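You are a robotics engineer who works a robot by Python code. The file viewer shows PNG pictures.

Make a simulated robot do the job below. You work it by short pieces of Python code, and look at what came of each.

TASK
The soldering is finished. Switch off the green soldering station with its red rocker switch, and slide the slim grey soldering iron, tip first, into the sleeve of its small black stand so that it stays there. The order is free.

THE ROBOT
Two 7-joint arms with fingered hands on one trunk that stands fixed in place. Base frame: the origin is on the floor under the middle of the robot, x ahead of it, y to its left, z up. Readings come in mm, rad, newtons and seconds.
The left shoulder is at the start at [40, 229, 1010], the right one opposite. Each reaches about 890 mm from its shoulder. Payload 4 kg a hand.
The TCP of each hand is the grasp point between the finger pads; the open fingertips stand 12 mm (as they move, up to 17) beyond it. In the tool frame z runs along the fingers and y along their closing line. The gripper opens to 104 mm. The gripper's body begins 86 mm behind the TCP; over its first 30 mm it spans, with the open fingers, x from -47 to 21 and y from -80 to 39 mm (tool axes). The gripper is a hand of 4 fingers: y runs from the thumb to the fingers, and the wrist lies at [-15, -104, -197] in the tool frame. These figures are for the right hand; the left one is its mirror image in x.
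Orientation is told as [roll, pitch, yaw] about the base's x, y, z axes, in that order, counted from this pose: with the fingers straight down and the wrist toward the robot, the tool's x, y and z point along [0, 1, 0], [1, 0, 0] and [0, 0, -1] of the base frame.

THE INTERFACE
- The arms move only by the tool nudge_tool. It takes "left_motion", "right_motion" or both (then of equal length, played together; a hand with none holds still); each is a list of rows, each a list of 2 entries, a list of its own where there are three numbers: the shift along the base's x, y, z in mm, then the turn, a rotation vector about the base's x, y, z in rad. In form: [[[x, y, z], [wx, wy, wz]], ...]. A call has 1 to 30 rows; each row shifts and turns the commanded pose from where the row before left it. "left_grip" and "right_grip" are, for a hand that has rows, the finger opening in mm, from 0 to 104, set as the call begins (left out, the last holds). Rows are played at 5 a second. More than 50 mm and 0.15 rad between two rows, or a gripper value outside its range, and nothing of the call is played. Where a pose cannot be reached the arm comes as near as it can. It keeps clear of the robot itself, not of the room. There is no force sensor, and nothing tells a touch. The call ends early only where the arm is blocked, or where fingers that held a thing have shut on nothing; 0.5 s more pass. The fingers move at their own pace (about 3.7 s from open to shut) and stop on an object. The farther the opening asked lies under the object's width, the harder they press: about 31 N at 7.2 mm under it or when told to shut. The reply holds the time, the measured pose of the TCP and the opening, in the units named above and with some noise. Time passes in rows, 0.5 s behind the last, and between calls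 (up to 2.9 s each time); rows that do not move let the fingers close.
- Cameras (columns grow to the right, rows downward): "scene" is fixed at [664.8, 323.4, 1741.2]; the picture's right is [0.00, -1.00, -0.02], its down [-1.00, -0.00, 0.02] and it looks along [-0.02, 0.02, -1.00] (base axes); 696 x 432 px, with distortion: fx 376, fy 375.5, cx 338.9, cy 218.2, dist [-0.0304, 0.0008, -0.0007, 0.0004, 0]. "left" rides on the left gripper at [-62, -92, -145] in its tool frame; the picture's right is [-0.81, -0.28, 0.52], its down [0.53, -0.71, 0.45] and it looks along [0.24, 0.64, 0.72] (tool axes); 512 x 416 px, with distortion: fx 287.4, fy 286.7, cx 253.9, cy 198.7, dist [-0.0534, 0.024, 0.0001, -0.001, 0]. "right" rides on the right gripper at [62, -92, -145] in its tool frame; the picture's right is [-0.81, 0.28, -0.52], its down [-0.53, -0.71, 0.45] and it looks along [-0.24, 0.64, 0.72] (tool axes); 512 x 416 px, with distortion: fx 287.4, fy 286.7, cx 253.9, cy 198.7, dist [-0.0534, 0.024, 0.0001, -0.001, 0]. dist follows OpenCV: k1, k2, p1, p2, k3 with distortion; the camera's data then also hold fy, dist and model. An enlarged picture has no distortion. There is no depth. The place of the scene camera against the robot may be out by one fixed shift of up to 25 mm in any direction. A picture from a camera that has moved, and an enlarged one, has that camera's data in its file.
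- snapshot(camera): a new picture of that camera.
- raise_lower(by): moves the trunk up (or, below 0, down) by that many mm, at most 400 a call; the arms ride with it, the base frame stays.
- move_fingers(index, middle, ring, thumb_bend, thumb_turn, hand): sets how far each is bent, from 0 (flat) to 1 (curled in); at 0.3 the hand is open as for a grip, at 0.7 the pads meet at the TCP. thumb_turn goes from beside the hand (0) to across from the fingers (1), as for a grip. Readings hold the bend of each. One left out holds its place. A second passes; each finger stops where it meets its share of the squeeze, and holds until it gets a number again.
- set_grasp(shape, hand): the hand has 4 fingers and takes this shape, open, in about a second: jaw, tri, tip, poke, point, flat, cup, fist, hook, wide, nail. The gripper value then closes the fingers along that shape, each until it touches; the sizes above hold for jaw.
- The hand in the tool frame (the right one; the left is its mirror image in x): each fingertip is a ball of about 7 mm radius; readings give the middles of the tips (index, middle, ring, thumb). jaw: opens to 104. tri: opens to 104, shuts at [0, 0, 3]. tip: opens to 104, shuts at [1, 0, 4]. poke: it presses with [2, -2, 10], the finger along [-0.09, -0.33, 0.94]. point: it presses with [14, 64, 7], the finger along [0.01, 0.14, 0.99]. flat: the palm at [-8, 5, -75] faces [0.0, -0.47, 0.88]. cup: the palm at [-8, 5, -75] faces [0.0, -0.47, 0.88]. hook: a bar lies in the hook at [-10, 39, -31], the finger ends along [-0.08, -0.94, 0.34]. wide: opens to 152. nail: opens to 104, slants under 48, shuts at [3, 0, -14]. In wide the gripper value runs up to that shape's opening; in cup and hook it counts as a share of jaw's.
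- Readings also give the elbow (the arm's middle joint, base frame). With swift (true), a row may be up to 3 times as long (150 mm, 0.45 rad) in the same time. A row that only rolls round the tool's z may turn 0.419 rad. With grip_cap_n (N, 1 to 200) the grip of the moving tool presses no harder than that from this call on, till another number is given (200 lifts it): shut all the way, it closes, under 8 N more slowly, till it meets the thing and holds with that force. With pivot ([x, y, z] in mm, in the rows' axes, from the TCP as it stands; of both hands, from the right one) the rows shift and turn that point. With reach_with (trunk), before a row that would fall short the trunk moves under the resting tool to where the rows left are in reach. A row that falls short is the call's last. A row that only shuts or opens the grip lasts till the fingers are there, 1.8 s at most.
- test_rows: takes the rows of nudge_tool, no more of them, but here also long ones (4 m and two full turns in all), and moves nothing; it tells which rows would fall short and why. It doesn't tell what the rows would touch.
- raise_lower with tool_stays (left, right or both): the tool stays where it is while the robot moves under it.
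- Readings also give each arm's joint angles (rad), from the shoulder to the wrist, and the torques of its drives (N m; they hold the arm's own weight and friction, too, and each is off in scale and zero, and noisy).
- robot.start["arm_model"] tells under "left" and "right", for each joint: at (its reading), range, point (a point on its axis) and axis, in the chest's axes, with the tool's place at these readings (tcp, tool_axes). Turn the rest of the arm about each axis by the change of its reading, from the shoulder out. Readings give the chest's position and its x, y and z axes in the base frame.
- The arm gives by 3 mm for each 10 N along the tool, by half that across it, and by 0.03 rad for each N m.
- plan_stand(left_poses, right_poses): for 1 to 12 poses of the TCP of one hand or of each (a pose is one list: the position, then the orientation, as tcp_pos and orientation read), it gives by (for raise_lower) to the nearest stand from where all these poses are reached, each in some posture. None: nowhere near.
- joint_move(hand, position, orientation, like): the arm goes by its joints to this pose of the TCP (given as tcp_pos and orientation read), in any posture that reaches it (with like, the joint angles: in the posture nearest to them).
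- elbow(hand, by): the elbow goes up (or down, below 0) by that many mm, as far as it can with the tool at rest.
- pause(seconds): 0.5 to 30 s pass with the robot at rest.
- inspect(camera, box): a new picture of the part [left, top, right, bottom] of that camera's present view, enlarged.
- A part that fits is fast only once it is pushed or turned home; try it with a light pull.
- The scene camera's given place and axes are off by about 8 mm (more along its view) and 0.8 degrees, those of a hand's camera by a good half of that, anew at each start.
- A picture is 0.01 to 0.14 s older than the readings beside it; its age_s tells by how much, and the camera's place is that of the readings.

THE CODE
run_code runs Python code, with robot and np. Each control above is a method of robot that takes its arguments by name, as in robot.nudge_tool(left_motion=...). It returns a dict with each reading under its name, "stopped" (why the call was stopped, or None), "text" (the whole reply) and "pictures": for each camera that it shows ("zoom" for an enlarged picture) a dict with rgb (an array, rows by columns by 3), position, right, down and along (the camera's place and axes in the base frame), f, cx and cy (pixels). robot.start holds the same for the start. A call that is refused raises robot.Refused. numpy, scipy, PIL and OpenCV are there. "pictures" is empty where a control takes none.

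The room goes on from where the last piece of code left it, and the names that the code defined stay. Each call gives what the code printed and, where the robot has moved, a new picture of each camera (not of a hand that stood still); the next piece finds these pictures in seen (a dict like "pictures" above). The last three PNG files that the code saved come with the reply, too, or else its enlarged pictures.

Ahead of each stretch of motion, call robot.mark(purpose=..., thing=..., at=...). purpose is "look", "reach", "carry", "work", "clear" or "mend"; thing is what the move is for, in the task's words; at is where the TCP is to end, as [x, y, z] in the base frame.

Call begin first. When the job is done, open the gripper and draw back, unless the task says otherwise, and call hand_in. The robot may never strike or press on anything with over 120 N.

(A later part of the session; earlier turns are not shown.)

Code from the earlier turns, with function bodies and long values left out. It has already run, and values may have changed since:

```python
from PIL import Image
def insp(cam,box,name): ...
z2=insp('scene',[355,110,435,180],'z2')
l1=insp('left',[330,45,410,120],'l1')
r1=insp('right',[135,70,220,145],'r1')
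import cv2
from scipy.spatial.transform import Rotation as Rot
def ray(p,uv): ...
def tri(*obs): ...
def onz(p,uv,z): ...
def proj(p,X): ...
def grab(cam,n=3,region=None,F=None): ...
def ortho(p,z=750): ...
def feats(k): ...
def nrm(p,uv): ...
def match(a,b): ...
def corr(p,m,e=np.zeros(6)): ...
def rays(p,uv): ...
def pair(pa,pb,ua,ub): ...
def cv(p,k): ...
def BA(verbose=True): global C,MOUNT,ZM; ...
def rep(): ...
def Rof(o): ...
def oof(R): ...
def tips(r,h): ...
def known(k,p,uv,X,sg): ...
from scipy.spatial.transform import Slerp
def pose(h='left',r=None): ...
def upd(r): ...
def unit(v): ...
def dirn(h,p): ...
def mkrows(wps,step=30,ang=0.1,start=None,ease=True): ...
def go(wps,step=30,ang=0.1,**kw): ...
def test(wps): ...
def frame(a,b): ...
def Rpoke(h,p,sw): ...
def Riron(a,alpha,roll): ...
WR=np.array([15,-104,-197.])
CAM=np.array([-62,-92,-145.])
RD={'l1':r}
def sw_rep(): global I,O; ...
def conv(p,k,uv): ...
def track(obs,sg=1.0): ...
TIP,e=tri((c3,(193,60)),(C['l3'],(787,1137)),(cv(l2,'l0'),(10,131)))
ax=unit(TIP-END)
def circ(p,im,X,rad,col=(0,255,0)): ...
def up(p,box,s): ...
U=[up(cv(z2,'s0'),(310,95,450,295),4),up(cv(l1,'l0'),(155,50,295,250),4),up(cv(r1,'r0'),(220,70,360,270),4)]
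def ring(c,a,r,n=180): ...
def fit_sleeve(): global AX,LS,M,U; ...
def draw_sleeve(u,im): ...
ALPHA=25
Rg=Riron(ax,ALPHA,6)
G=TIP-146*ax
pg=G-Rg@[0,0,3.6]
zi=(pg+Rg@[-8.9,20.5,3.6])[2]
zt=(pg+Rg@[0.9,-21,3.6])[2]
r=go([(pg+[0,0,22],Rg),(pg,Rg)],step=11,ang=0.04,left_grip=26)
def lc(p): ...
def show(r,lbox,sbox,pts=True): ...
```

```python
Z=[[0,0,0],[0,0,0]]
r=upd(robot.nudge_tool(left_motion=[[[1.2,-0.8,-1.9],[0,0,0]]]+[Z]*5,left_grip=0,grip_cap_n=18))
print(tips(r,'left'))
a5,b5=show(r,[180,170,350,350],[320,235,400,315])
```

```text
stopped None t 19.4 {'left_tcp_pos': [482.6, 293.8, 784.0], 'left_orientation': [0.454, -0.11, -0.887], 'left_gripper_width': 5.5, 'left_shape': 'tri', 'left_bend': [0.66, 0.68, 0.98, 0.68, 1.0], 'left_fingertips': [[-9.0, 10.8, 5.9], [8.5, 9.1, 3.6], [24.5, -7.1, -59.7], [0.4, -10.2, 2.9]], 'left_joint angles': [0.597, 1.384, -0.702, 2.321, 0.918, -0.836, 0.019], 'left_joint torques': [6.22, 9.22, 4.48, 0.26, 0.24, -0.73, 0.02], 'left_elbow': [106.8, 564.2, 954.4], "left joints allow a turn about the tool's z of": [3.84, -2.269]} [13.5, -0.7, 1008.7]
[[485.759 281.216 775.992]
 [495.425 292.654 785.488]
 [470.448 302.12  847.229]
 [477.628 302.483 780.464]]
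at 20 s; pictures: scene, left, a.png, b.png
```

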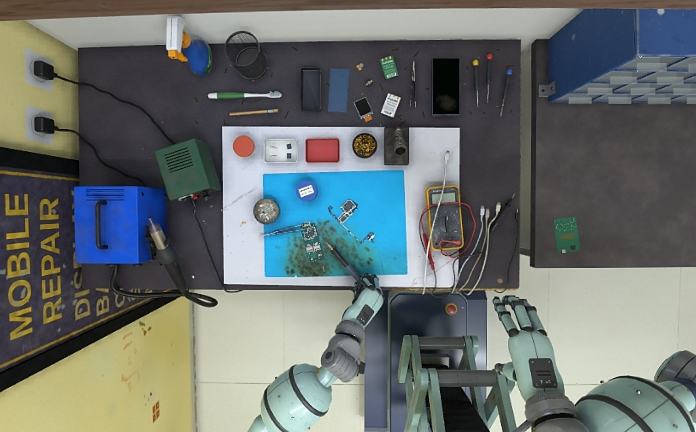

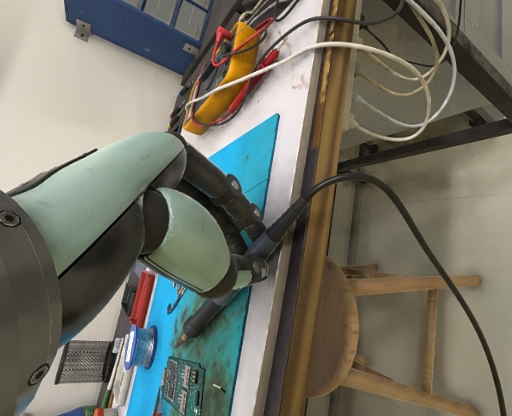

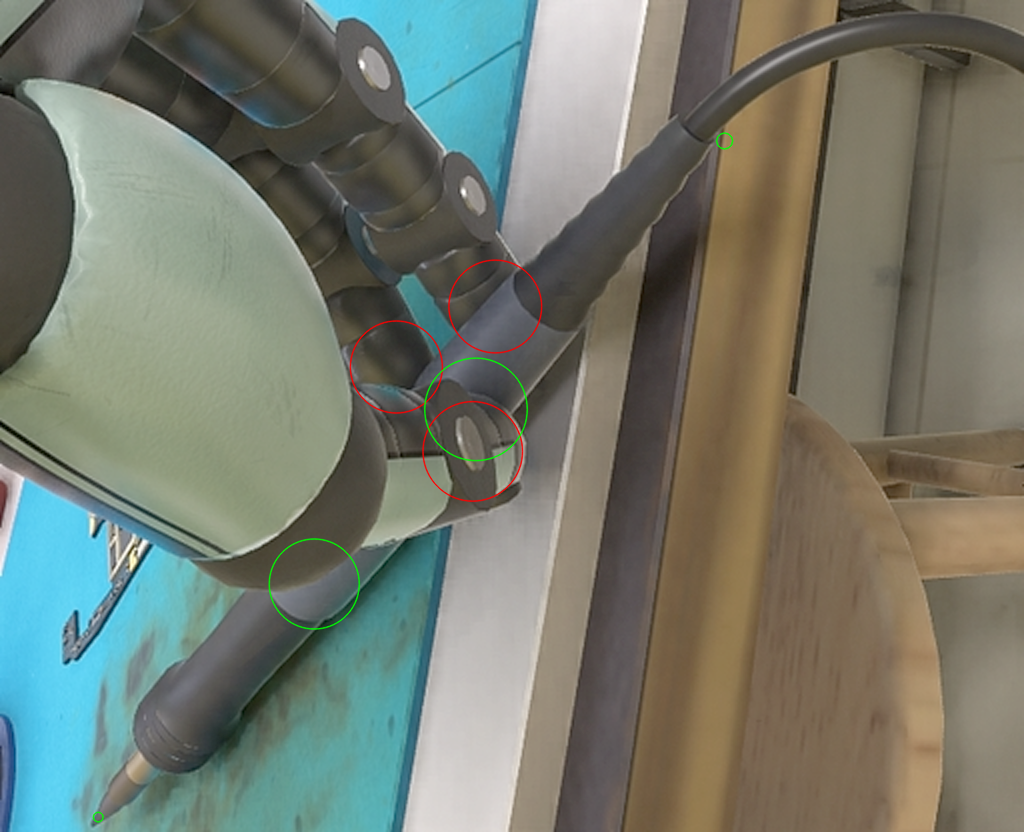

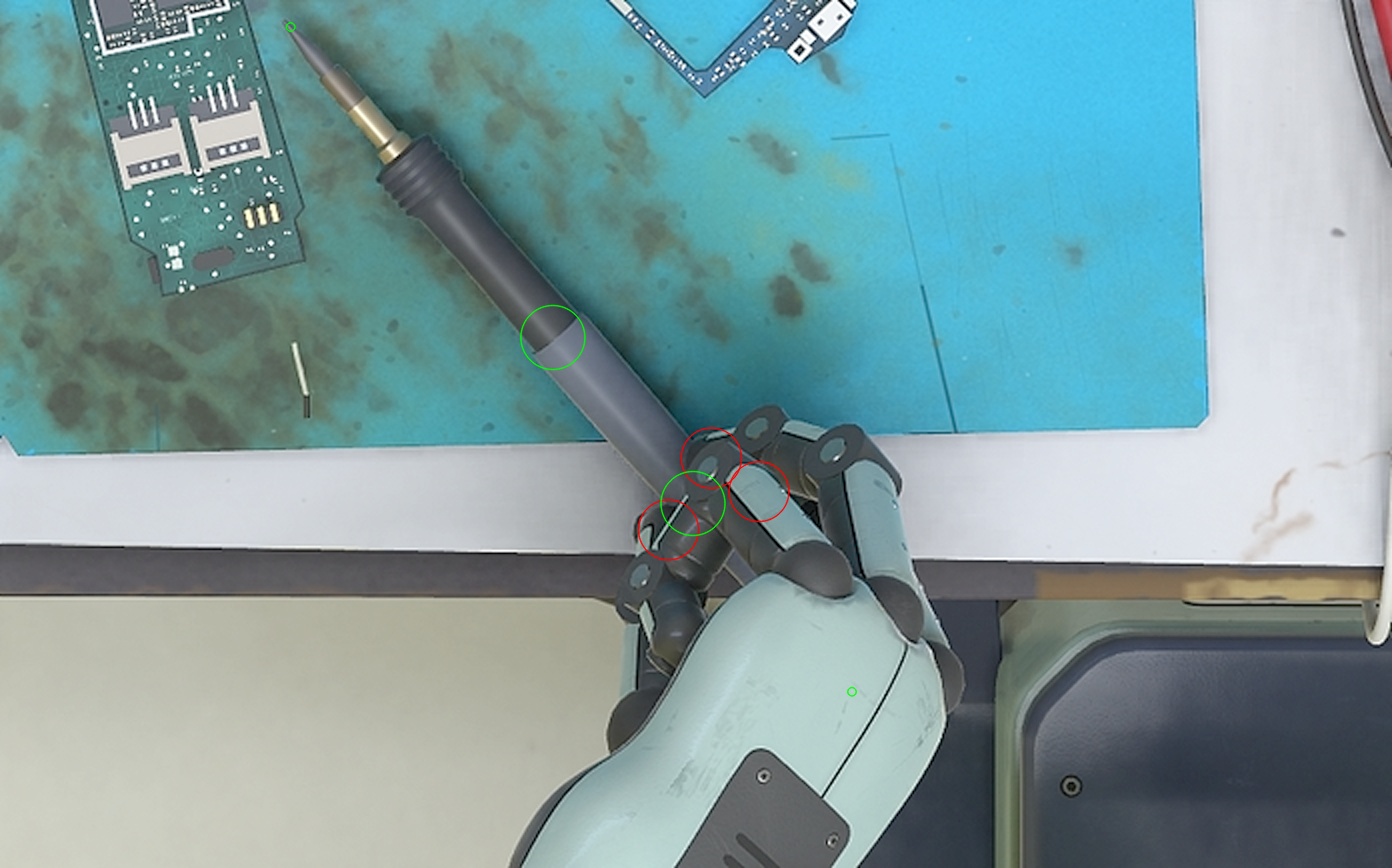

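```python
robot.mark(purpose='carry',thing='slim grey soldering iron',at=(M-75*AX).round(0).tolist())
r=upd(robot.nudge_tool(left_motion=[[[0,0,z],[0,0,0]] for z in (3,5,8,10,10,8)]))
RD['l6']=r
print(tips(r,'left'))
a6,b6=show(r,[170,170,350,360],[320,235,400,315],pts=False)
r6=insp('right',[0,90,130,260],'r6')
```

```text
stopped None t 21.4 {'left_tcp_pos': [481.0, 294.8, 821.0], 'left_orientation': [0.451, -0.101, -0.886], 'left_gripper_width': 4.8, 'left_shape': 'tri', 'left_bend': [0.66, 0.69, 1.0, 0.68, 1.0], 'left_fingertips': [[-8.6, 10.5, 3.5], [8.5, 9.1, 3.6], [24.9, -4.4, -65.8], [0.2, -11.1, 2.8]], 'left_joint angles': [0.688, 1.388, -0.656, 2.337, 1.047, -0.932, -0.019], 'left_joint torques': [10.17, 8.33, 8.28, -0.07, -0.5, 0.65, 0.02], 'left_elbow': [109.2, 564.2, 962.5], "left joints allow a turn about the tool's z of": [3.665, -2.269]} [13.8, -0.3, 1008.7]
[[483.234 282.239 815.195]
 [493.838 293.655 822.38 ]
 [468.906 299.697 890.273]
 [475.255 304.049 817.46 ]]
r6 (416, 512, 3) {'position': array([ 358.9,  124. , 1216. ]), 'right': array([ 0.273, -0.811,  0.517]), 'down': array([-0.714, -0.531, -0.456]), 'along': array([ 0.644, -0.245, -0.724]), 'f': 682.7, 'cx': 659.3, 'cy': 266.1, 'age_s': 0.039}
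at 21 s; pictures: scene, left, a.png, b.png, r6.png
```

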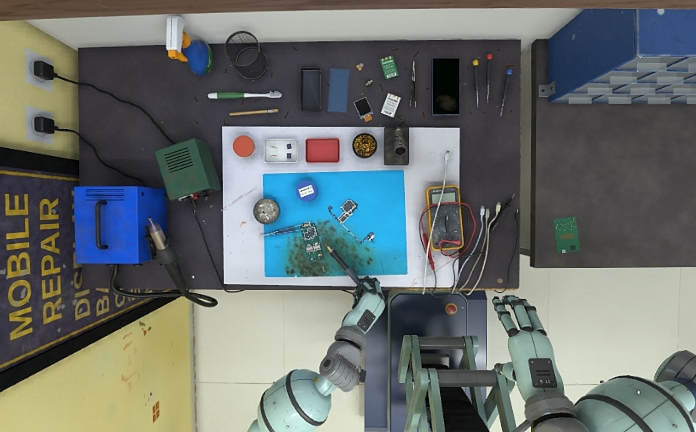

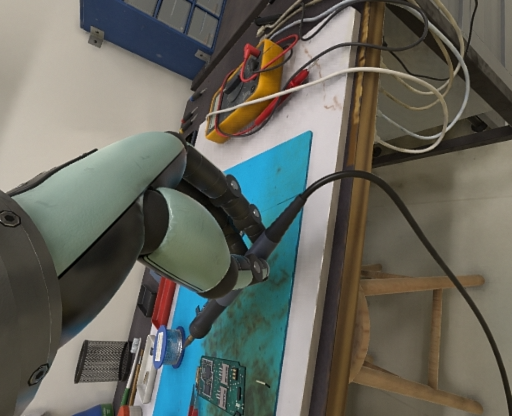

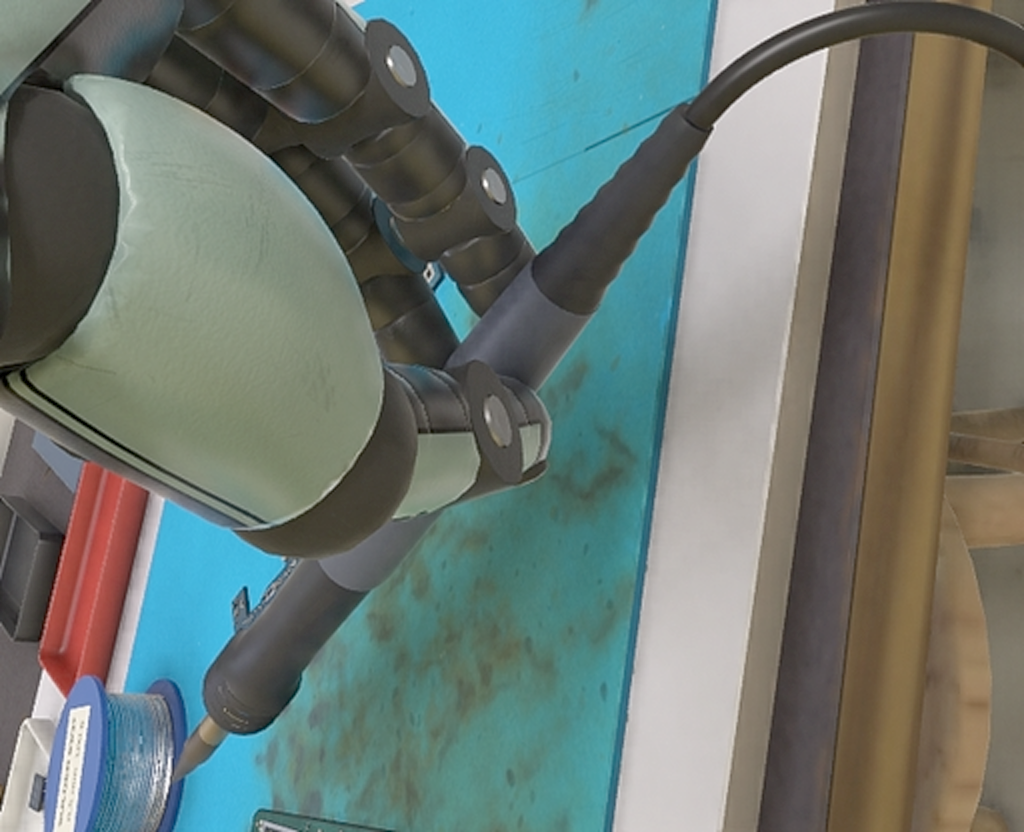

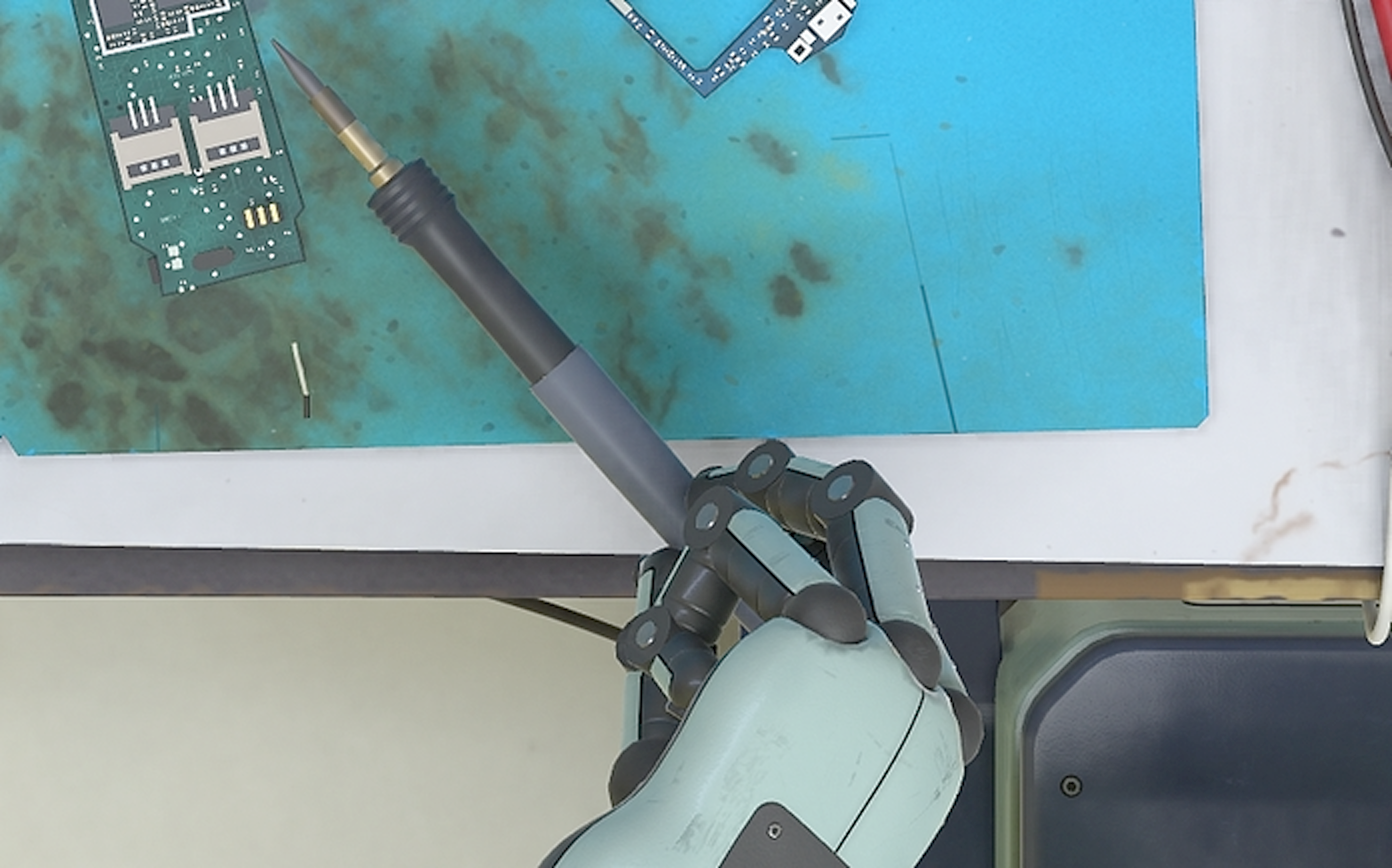

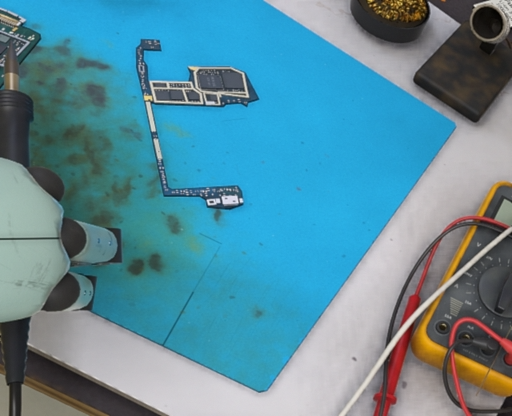

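```python
def h2(uv): return (np.array(uv,float)+.5)/2-.5
def rc(p): return corr(p,MOUNT['right'])
tp,e=tri((a6,h2((173,783))),(b6,h2((273,40))));print(tp,e)
en,e=tri((a6,h2((698,115))),(rc(r6),(15,384)));print(en,e,np.linalg.norm(tp-en))
p,R=pose()
tipL=R.T@(tp-p);endL=R.T@(en-p);axL=unit(tipL-endL)
print(tipL,endL,axL,'alpha',np.degrees(np.arctan2(axL[2],axL[0])),'at grip',tipL-146*axL)
def Rins(roll,a=None):
    a=AX if a is None else a
    R=frame(a,np.cross(a,[0,0,1.]))@frame(axL,np.array([0,1.,0])).T
    return Rot.from_rotvec(-a*np.radians(roll)).as_matrix()@R
def Pins(d,R): return M+d*AX-R@tipL
for roll in(72,78,84):
    Ri=Rins(roll);pi=Pins(75,Ri)
    print(roll,pi,'wrist',pi+Ri@WR,np.linalg.norm(pi+Ri@WR-[40,229,1009]),'cam',pi+Ri@CAM)
Ri=Rins(78)
sl=Slerp([0,1],Rot.from_matrix([R,Ri]))
wps=[(np.array([495,275,885.]),sl(0.12).as_matrix()),(np.array([575,220,955.]),sl(0.6).as_matrix()),(Pins(-22,Ri),Ri)]
test(wps+[(Pins(75,Ri),Ri)])
rows=mkrows(wps,20,0.075);print(len(rows))
q=p.copy();Q=R.copy()
for d,w in rows:
    q=q+d;Q=Rot.from_rotvec(w).as_matrix()@Q;print(q.round(),'tip',(q+Q@tipL).round(),'end',(q+Q@endL).round(),'wr',(q+Q@WR).round(),'cam',(q+Q@CAM).round())
```

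```text
[594.671 391.942 809.384] [0.2, 0.2]
[440.437 257.07  818.062] [1.2, 1.2] 205.06972418514454
[129.65   -4.497  75.254] [-51.186   3.253 -21.141] [ 0.882 -0.038  0.47 ] alpha 28.060091004654627 at grip [0.903 1.02  6.625]
72 [743.09  210.776 895.291] wrist [657.148 416.509 907.026] 653.016323683308 cam [612.617 335.551 922.512]
78 [742.726 210.808 894.84 ] wrist [643.437 410.73  890.086] 641.3286323893349 cam [604.286 328.554 912.251]
84 [742.362 210.778 894.389] wrist [630.17  402.704 873.717] 629.9007985867374 cam [596.454 320.213 902.62 ]
every row is in reach
left fingertips at the last pose, as now bent (base frame): [[744.0, 201.0, 908.0], [757.0, 210.0, 898.0], [743.0, 281.0, 911.0], [738.0, 211.0, 887.0]]
20
[482. 292. 832.] tip [596. 389. 818.] end [442. 254. 830.] wr [ 350.  345. 1003.] cam [326. 298. 926.]
[486. 286. 853.] tip [600. 381. 834.] end [445. 249. 853.] wr [ 354.  348. 1022.] cam [330. 298. 947.]
[490. 281. 871.] tip [605. 374. 848.] end [449. 243. 873.] wr [ 359.  351. 1038.] cam [334. 297. 965.]
[495. 275. 886.] tip [611. 366. 858.] end [454. 238. 889.] wr [ 365.  353. 1049.] cam [340. 297. 979.]
[501. 268. 898.] tip [618. 356. 862.] end [460. 232. 904.] wr [ 373.  360. 1056.] cam [347. 298. 990.]
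[509. 261. 910.] tip [626. 345. 867.] end [467. 225. 919.] wr [ 383.  365. 1061.] cam [ 355.  299. 1000.]
[518. 253. 921.] tip [635. 332. 872.] end [475. 219. 933.] wr [ 393.  369. 1065.] cam [ 365.  299. 1009.]
[527. 245. 931.] tip [645. 319. 875.] end [485. 212. 946.] wr [ 404.  372. 1067.] cam [ 375.  299. 1016.]
[537. 237. 940.] tip [655. 306. 878.] end [495. 206. 957.] wr [ 417.  376. 1066.] cam [ 387.  299. 1022.]
[548. 230. 947.] tip [666. 294. 880.] end [505. 201. 967.] wr [ 429.  379. 1064.] cam [ 398.  300. 1025.]
[559. 225. 952.] tip [678. 282. 880.] end [516. 198. 974.] wr [ 443.  383. 1058.] cam [ 410.  301. 1025.]
[570. 221. 955.] tip [689. 272. 878.] end [527. 196. 979.] wr [ 456.  388. 1049.] cam [ 423.  304. 1023.]
[581. 219. 955.] tip [700. 263. 874.] end [538. 196. 981.] wr [ 469.  393. 1038.] cam [ 435.  308. 1018.]
[593. 217. 955.] tip [712. 253. 871.] end [550. 197. 983.] wr [ 483.  398. 1026.] cam [ 448.  312. 1012.]
[605. 215. 955.] tip [724. 244. 868.] end [562. 197. 985.] wr [ 497.  402. 1013.] cam [ 461.  316. 1006.]
[618. 214. 956.] tip [736. 235. 866.] end [575. 199. 987.] wr [ 512.  405. 1000.] cam [476. 319. 999.]
[632. 213. 956.] tip [750. 226. 864.] end [589. 200. 988.] wr [528. 408. 986.] cam [490. 322. 992.]
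[646. 212. 956.] tip [763. 217. 863.] end [602. 202. 989.] wr [543. 410. 972.] cam [505. 325. 985.]
[660. 211. 956.] tip [777. 209. 862.] end [617. 205. 990.] wr [560. 411. 958.] cam [521. 328. 977.]
[667. 211. 956.] tip [784. 205. 862.] end [624. 206. 990.] wr [568. 411. 951.] cam [529. 329. 973.]
at 21 s; pictures: scene
```

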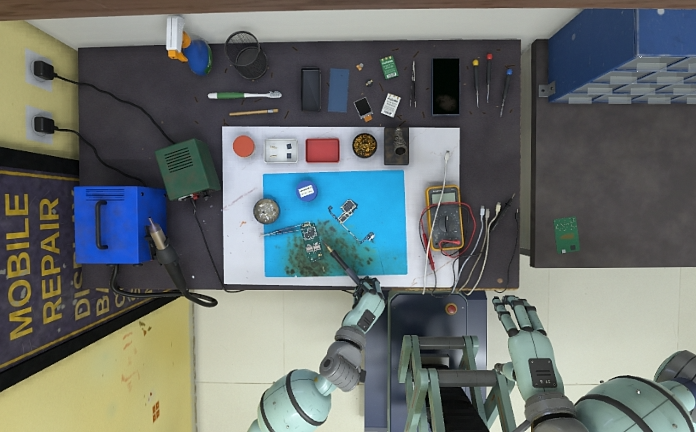

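```python
robot.mark(purpose='carry',thing='slim grey soldering iron',at=Pins(-22,Ri).round(0).tolist())
r=upd(robot.nudge_tool(left_motion=rows))
RD['l7']=r
a7,b7=show(r,[120,170,350,400],[335,120,435,250],pts=False)
r7=insp('right',[60,40,220,170],'r7')
```

```text
stopped None t 25.9 {'left_tcp_pos': [668.7, 210.5, 957.7], 'left_orientation': [-0.818, -0.902, -0.341], 'left_gripper_width': 4.5, 'left_shape': 'tri', 'left_bend': [0.66, 0.69, 1.0, 0.68, 1.0], 'left_fingertips': [[-8.5, 10.9, 5.0], [8.5, 9.1, 3.6], [24.9, -4.4, -65.8], [0.2, -9.9, 3.0]], 'left_joint angles': [0.806, 0.649, -0.305, 1.388, 2.096, -0.85, -0.604], 'left_joint torques': [19.16, 5.77, 6.03, 4.64, 0.67, 0.63, 0.09], 'left_elbow': [262.3, 429.4, 836.7], "left joints allow a turn about the tool's z of": [1.047, -3.316]} [12.7, -0.3, 1010.3]
r7 (416, 512, 3) {'position': array([ 358.8,  124. , 1216. ]), 'right': array([ 0.273, -0.811,  0.517]), 'down': array([-0.714, -0.531, -0.456]), 'along': array([ 0.644, -0.245, -0.724]), 'f': 888.7, 'cx': 615.7, 'cy': 504.9, 'age_s': 0.044}
at 26 s; pictures: scene, left, a.png, b.png, r7.png
```

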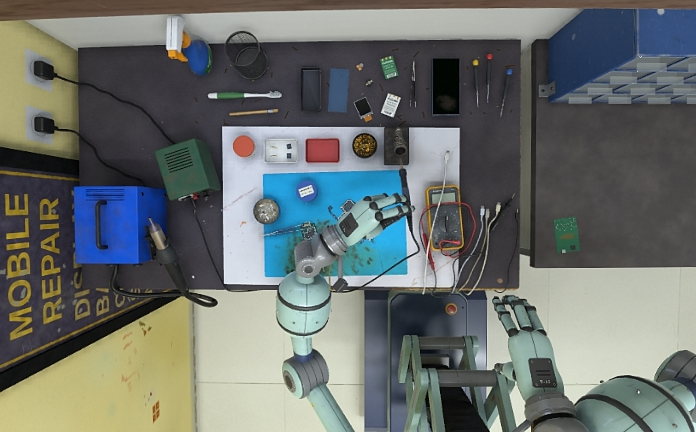

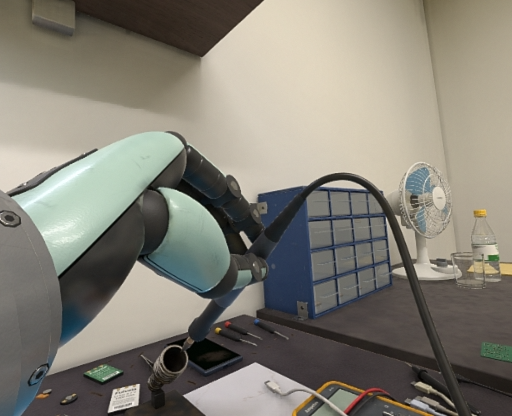

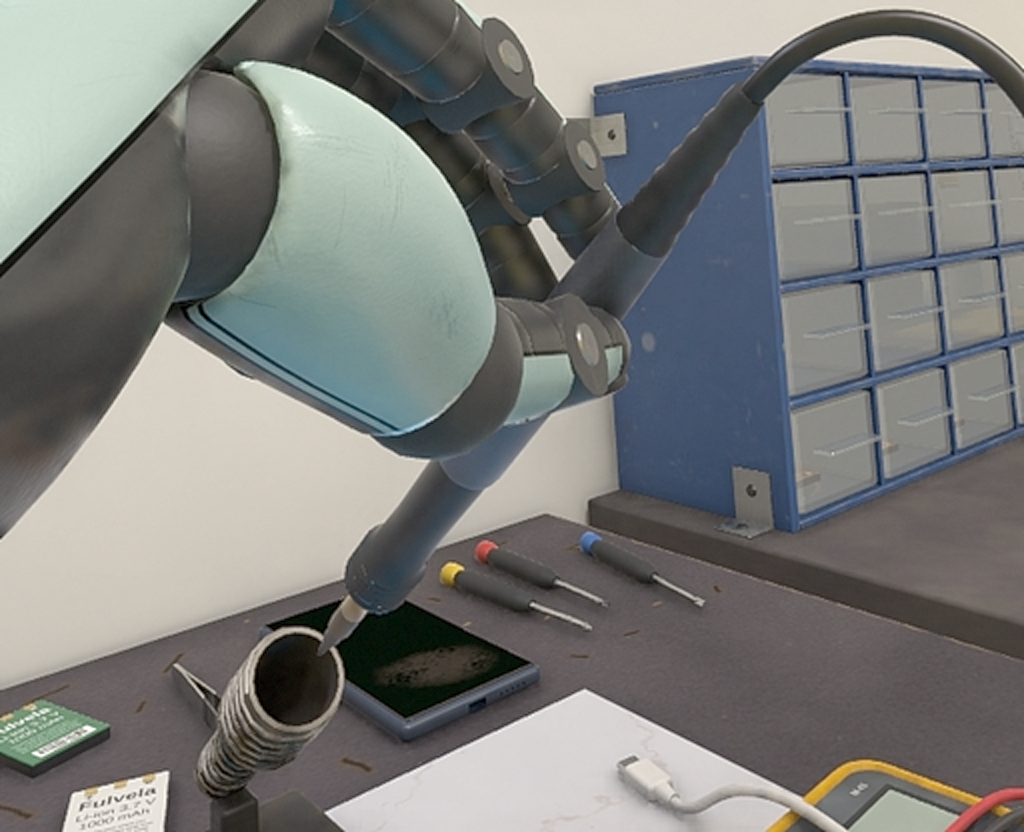

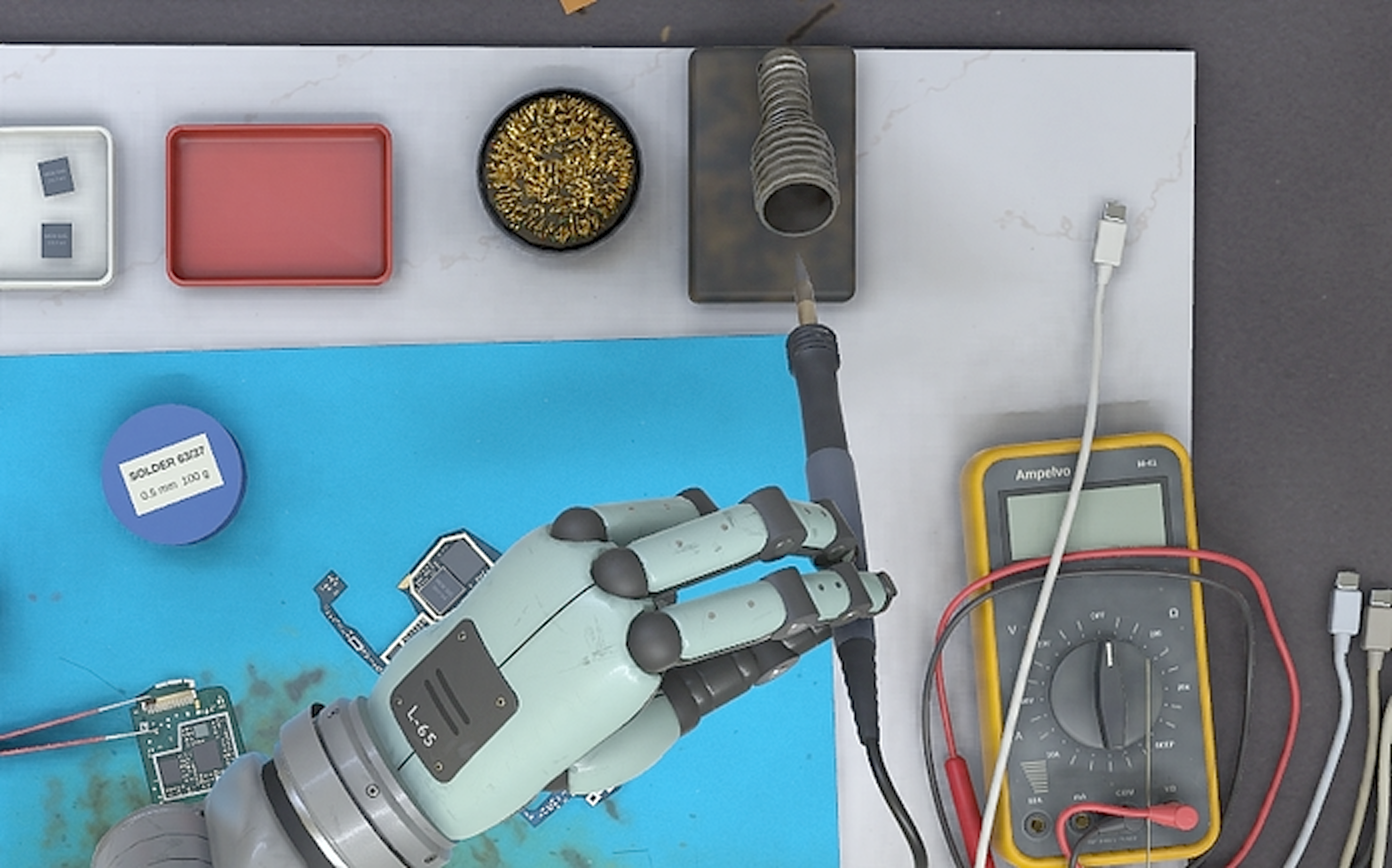

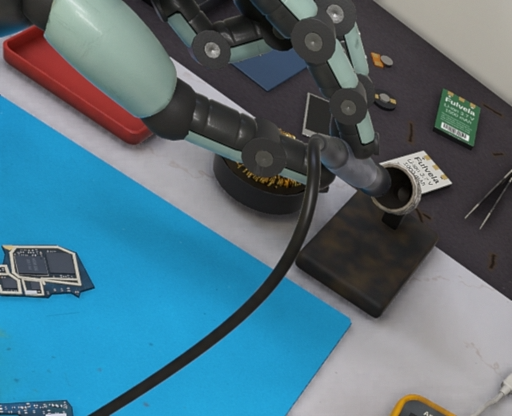

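```python
tp,e=tri((a7,h2((318,656))),(b7,h2((798,252))));print(tp,e)
en,e=tri((a7,h2((749,95))),(b7,h2((870,738))));print(en,e,np.linalg.norm(tp-en))
M7,e=tri((a7,h2((296,680))),(b7,h2((798,207))));print('mouth',M7,e,M)
p,R=pose()
print('in hand',R.T@(tp-p),tipL,R.T@(en-p),endL)
F=frame(AX,np.array([0,1.,0]));print(F)
print('tip',F.T@(tp-M7),'end',F.T@(en-M7))
a8=lc(robot.inspect(camera='left',box=[135,310,225,400])['pictures']['zoom'])
b8=cv(robot.inspect(camera='scene',box=[375,122,425,182])['pictures']['zoom'],'s0')
ims=[]
for q in(up(a8,(0,0,512,416),2),up(b8,(200,0,500,416),2)):
    im=draw_sleeve(q,q['rgb'].copy());d=unit(tp-en)
    circ(q,im,tp,0.7,(255,0,255))
    cv2.polylines(im,[np.int32(proj(q,ring(tp-42*d,d,8.7))*8)],True,(255,0,255),1,cv2.LINE_AA,3)
    u=proj(q,[M-120*AX,M+76*AX]);cv2.line(im,tuple(np.int32(u[0]).tolist()),tuple(np.int32(u[1]).tolist()),(255,128,0),1)
    ims.append(im)
Image.fromarray(np.hstack(ims)).save('a.png')
```

```text
[784.532 206.277 858.026] [0.5, 0.5]
[626.251 202.806 989.952] [0.4, 0.4] 206.0816489231152
mouth [801.649 204.834 846.246] [0.6, 0.6] [800.964 204.828 847.837]
in hand [132.176  -9.64   76.2  ] [129.65   -4.497  75.254] [-50.689   2.095 -18.099] [-51.186   3.253 -21.141]
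[[ 0.778  0.005  0.628]
 [-0.006  1.     0.   ]
 [-0.628 -0.004  0.778]]
tip [-20.726   1.323  -1.581] end [-226.729   -3.341    1.701]
at 26 s; pictures: a.png
```

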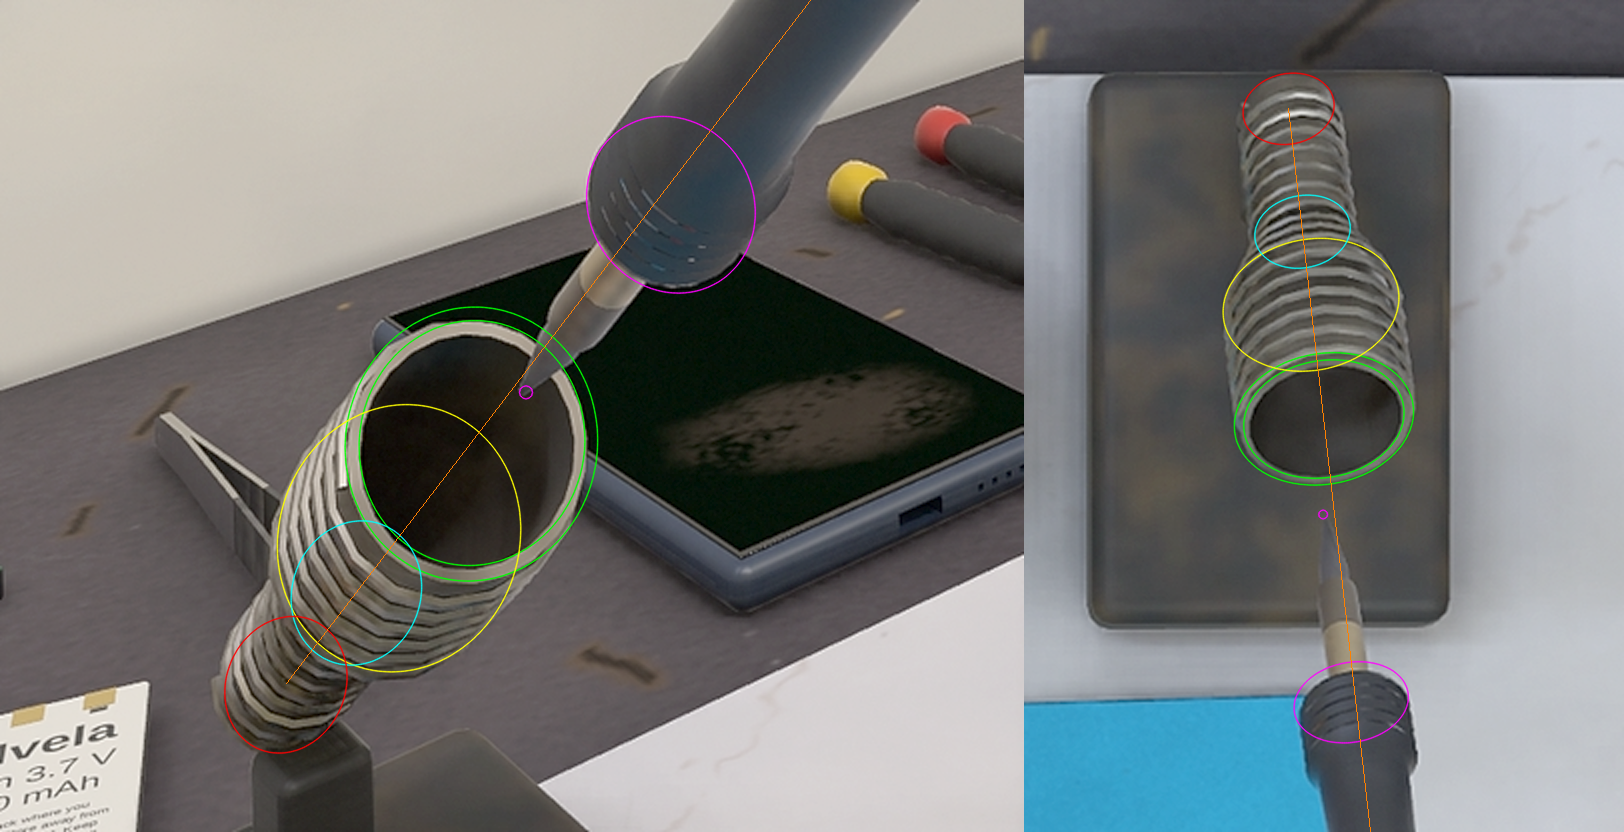

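```python
tipL=R.T@(tp-p);endL=R.T@(en-p);axL=unit(tipL-endL)
M0=M.copy();M=M7.copy()
Ri=Rins(78)
robot.mark(purpose='work',thing='slim grey soldering iron into the sleeve of its stand',at=Pins(70,Ri).round(0).tolist())
r=go([(Pins(-3,Ri),Ri),(Pins(37,Ri),Ri)],step=9,ang=0.03)
def look_sleeve(lbox=[135,280,255,390]):
    a=lc(robot.inspect(camera='left',box=lbox)['pictures']['zoom'])
    b=cv(robot.inspect(camera='scene',box=[375,122,425,192])['pictures']['zoom'],'s0')
    c=rc(robot.inspect(camera='right',box=[150,65,215,125])['pictures']['zoom'])
    Q=[up(a,(0,0,512,416),2),up(b,(220,0,470,416),2),up(c,(100,0,400,416),2)]
    Image.fromarray(np.hstack([q['rgb'] for q in Q])).save('a.png');return Q
Q=look_sleeve()
p,R=pose();print('tip',F.T@(p+R@tipL-M),'end',F.T@(p+R@endL-M))
```

```text
stopped None t 28.4 {'left_tcp_pos': [710.7, 213.0, 920.3], 'left_orientation': [-0.823, -0.915, -0.357], 'left_gripper_width': 4.7, 'left_shape': 'tri', 'left_bend': [0.66, 0.69, 1.0, 0.68, 1.0], 'left_fingertips': [[-8.7, 11.1, 4.3], [8.0, 8.2, 4.2], [24.9, -4.4, -65.8], [0.3, -10.3, 2.1]], 'left_joint angles': [0.894, 0.52, -0.29, 1.082, 2.121, -0.99, -0.817], 'left_joint torques': [21.35, 5.1, 4.78, 5.16, 0.87, 0.35, 0.07], 'left_elbow': [294.3, 394.9, 842.2], "left joints allow a turn about the tool's z of": [0.349, -2.793]} [12.8, -0.3, 1010.3]
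tip [35.377  1.102 -2.648] end [-170.702    0.57    -1.677]
at 28 s; pictures: scene, left
```

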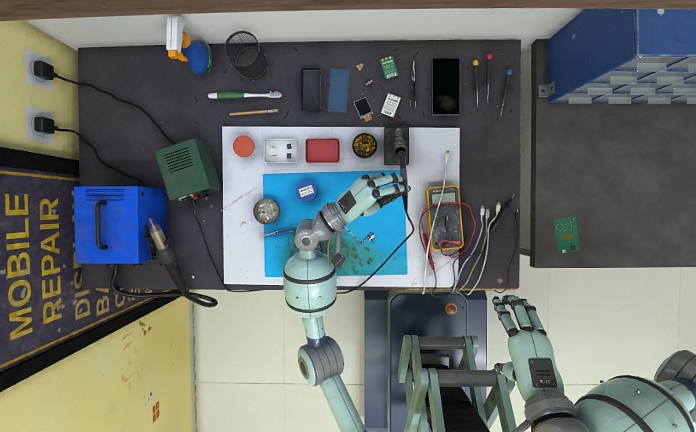

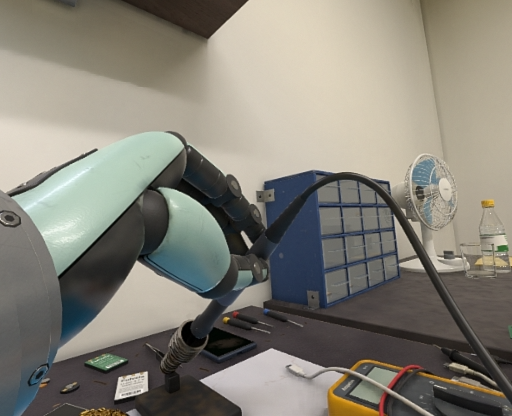

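View /workdir/runs/start0/a.png

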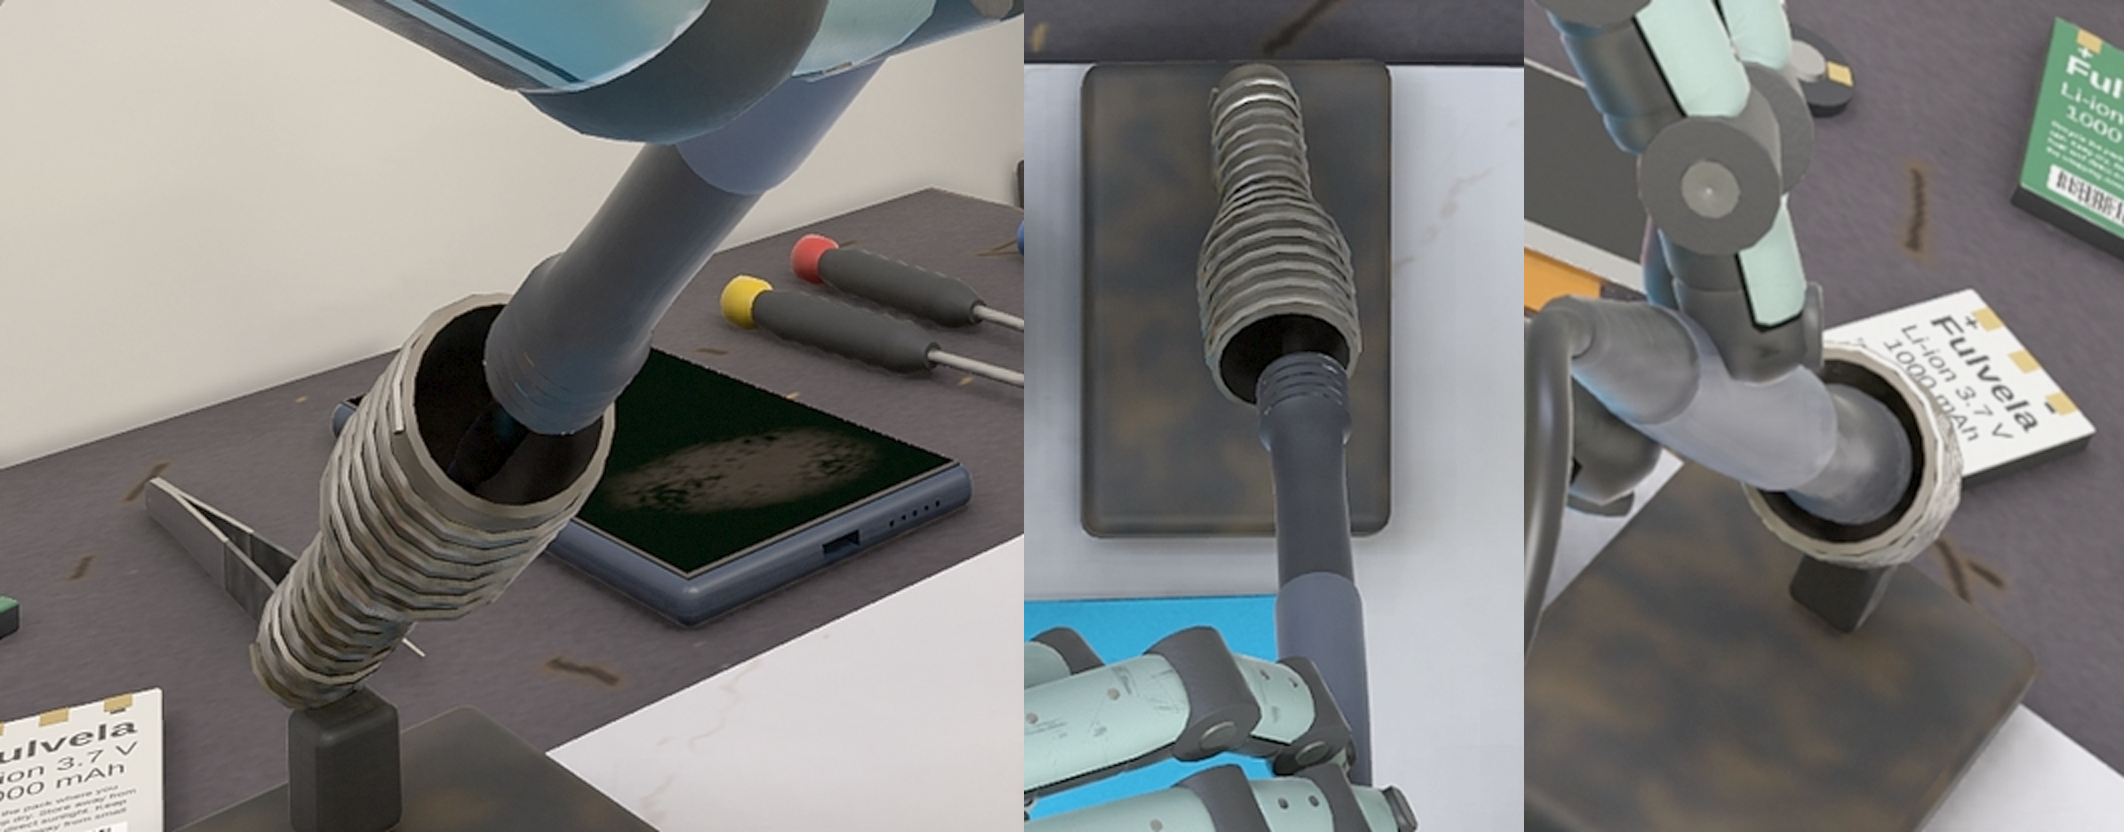

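```python
col,e=tri((Q[0],(553,362)),(Q[1],(278,385)));m,e2=tri((Q[0],(507,403)),(Q[1],(261,356)))
print(col,e,m,e2,'collar rel',F.T@(col-m))
ims=[]
for q in Q:
    im=q['rgb'].copy()
    for c_,r_,k in((col,8.6,(255,0,255)),(col-13*AX,8.6,(255,0,255)),(m,11.8,(0,255,0))):
        cv2.polylines(im,[np.int32(proj(q,ring(c_,AX,r_))*8)],True,k,1,cv2.LINE_AA,3)
    ims.append(im[150:600])
Image.fromarray(np.hstack([ims[0][:,330:780],ims[1][:,100:450],ims[2][:,100:520]])).resize((1830,675),Image.LANCZOS).save('a.png')
```

```text
[795.859 202.77  853.422] [0.8, 0.8] [802.096 205.409 848.157] [1.1, 1.1] collar rel [-8.144 -2.686  0.181]
at 28 s; pictures: a.png
```

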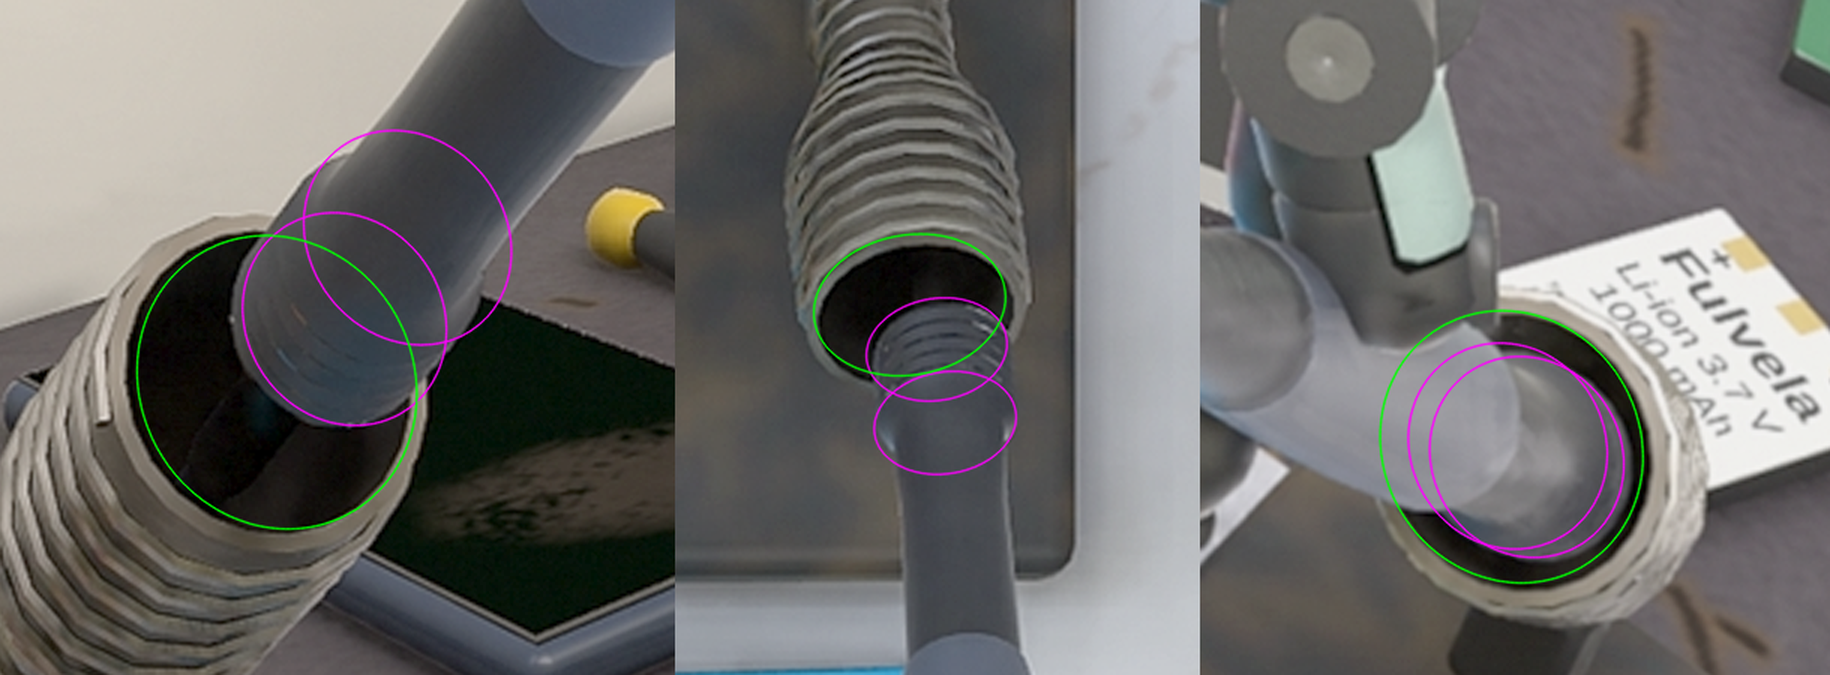

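```python
rows=[[(d*AX+l*F[:,1]).tolist(),[0,0,0]] for d,l in((2.5,1.4),(4,0.9),(5,0),(6,0),(6,0),(6,0),(4.5,0),(3,0))]
pb=pose()[0]
r=upd(robot.nudge_tool(left_motion=rows))
p,R=pose();print('moved',F.T@(p-pb),'tip',F.T@(p+R@tipL-M),'end',F.T@(p+R@endL-M))
Qo=Q
Q=look_sleeve([135,250,275,380])
Image.fromarray(np.hstack([Q[0]['rgb'][:,100:900],Q[1]['rgb']])).save('b.png')
```

```text
stopped None t 30.6 {'left_tcp_pos': [741.0, 215.0, 897.3], 'left_orientation': [-0.824, -0.917, -0.357], 'left_gripper_width': 4.7, 'left_shape': 'tri', 'left_bend': [0.66, 0.69, 1.0, 0.68, 1.0], 'left_fingertips': [[-8.7, 11.1, 4.3], [9.0, 9.4, 3.7], [24.9, -4.4, -65.8], [0.3, -10.3, 2.1]], 'left_joint angles': [0.997, 0.436, -0.281, 0.808, 2.124, -1.087, -0.97], 'left_joint torques': [22.46, 4.24, 3.8, 5.87, 0.99, 0.22, 0.07], 'left_elbow': [321.8, 364.9, 861.7], "left joints allow a turn about the tool's z of": [0.175, -2.618]} [12.8, -0.4, 1010.3]
moved [38.012  2.22   1.127] tip [73.384  3.105 -1.264] end [-132.696    2.865   -0.636]
at 31 s; pictures: scene, left, b.png
```

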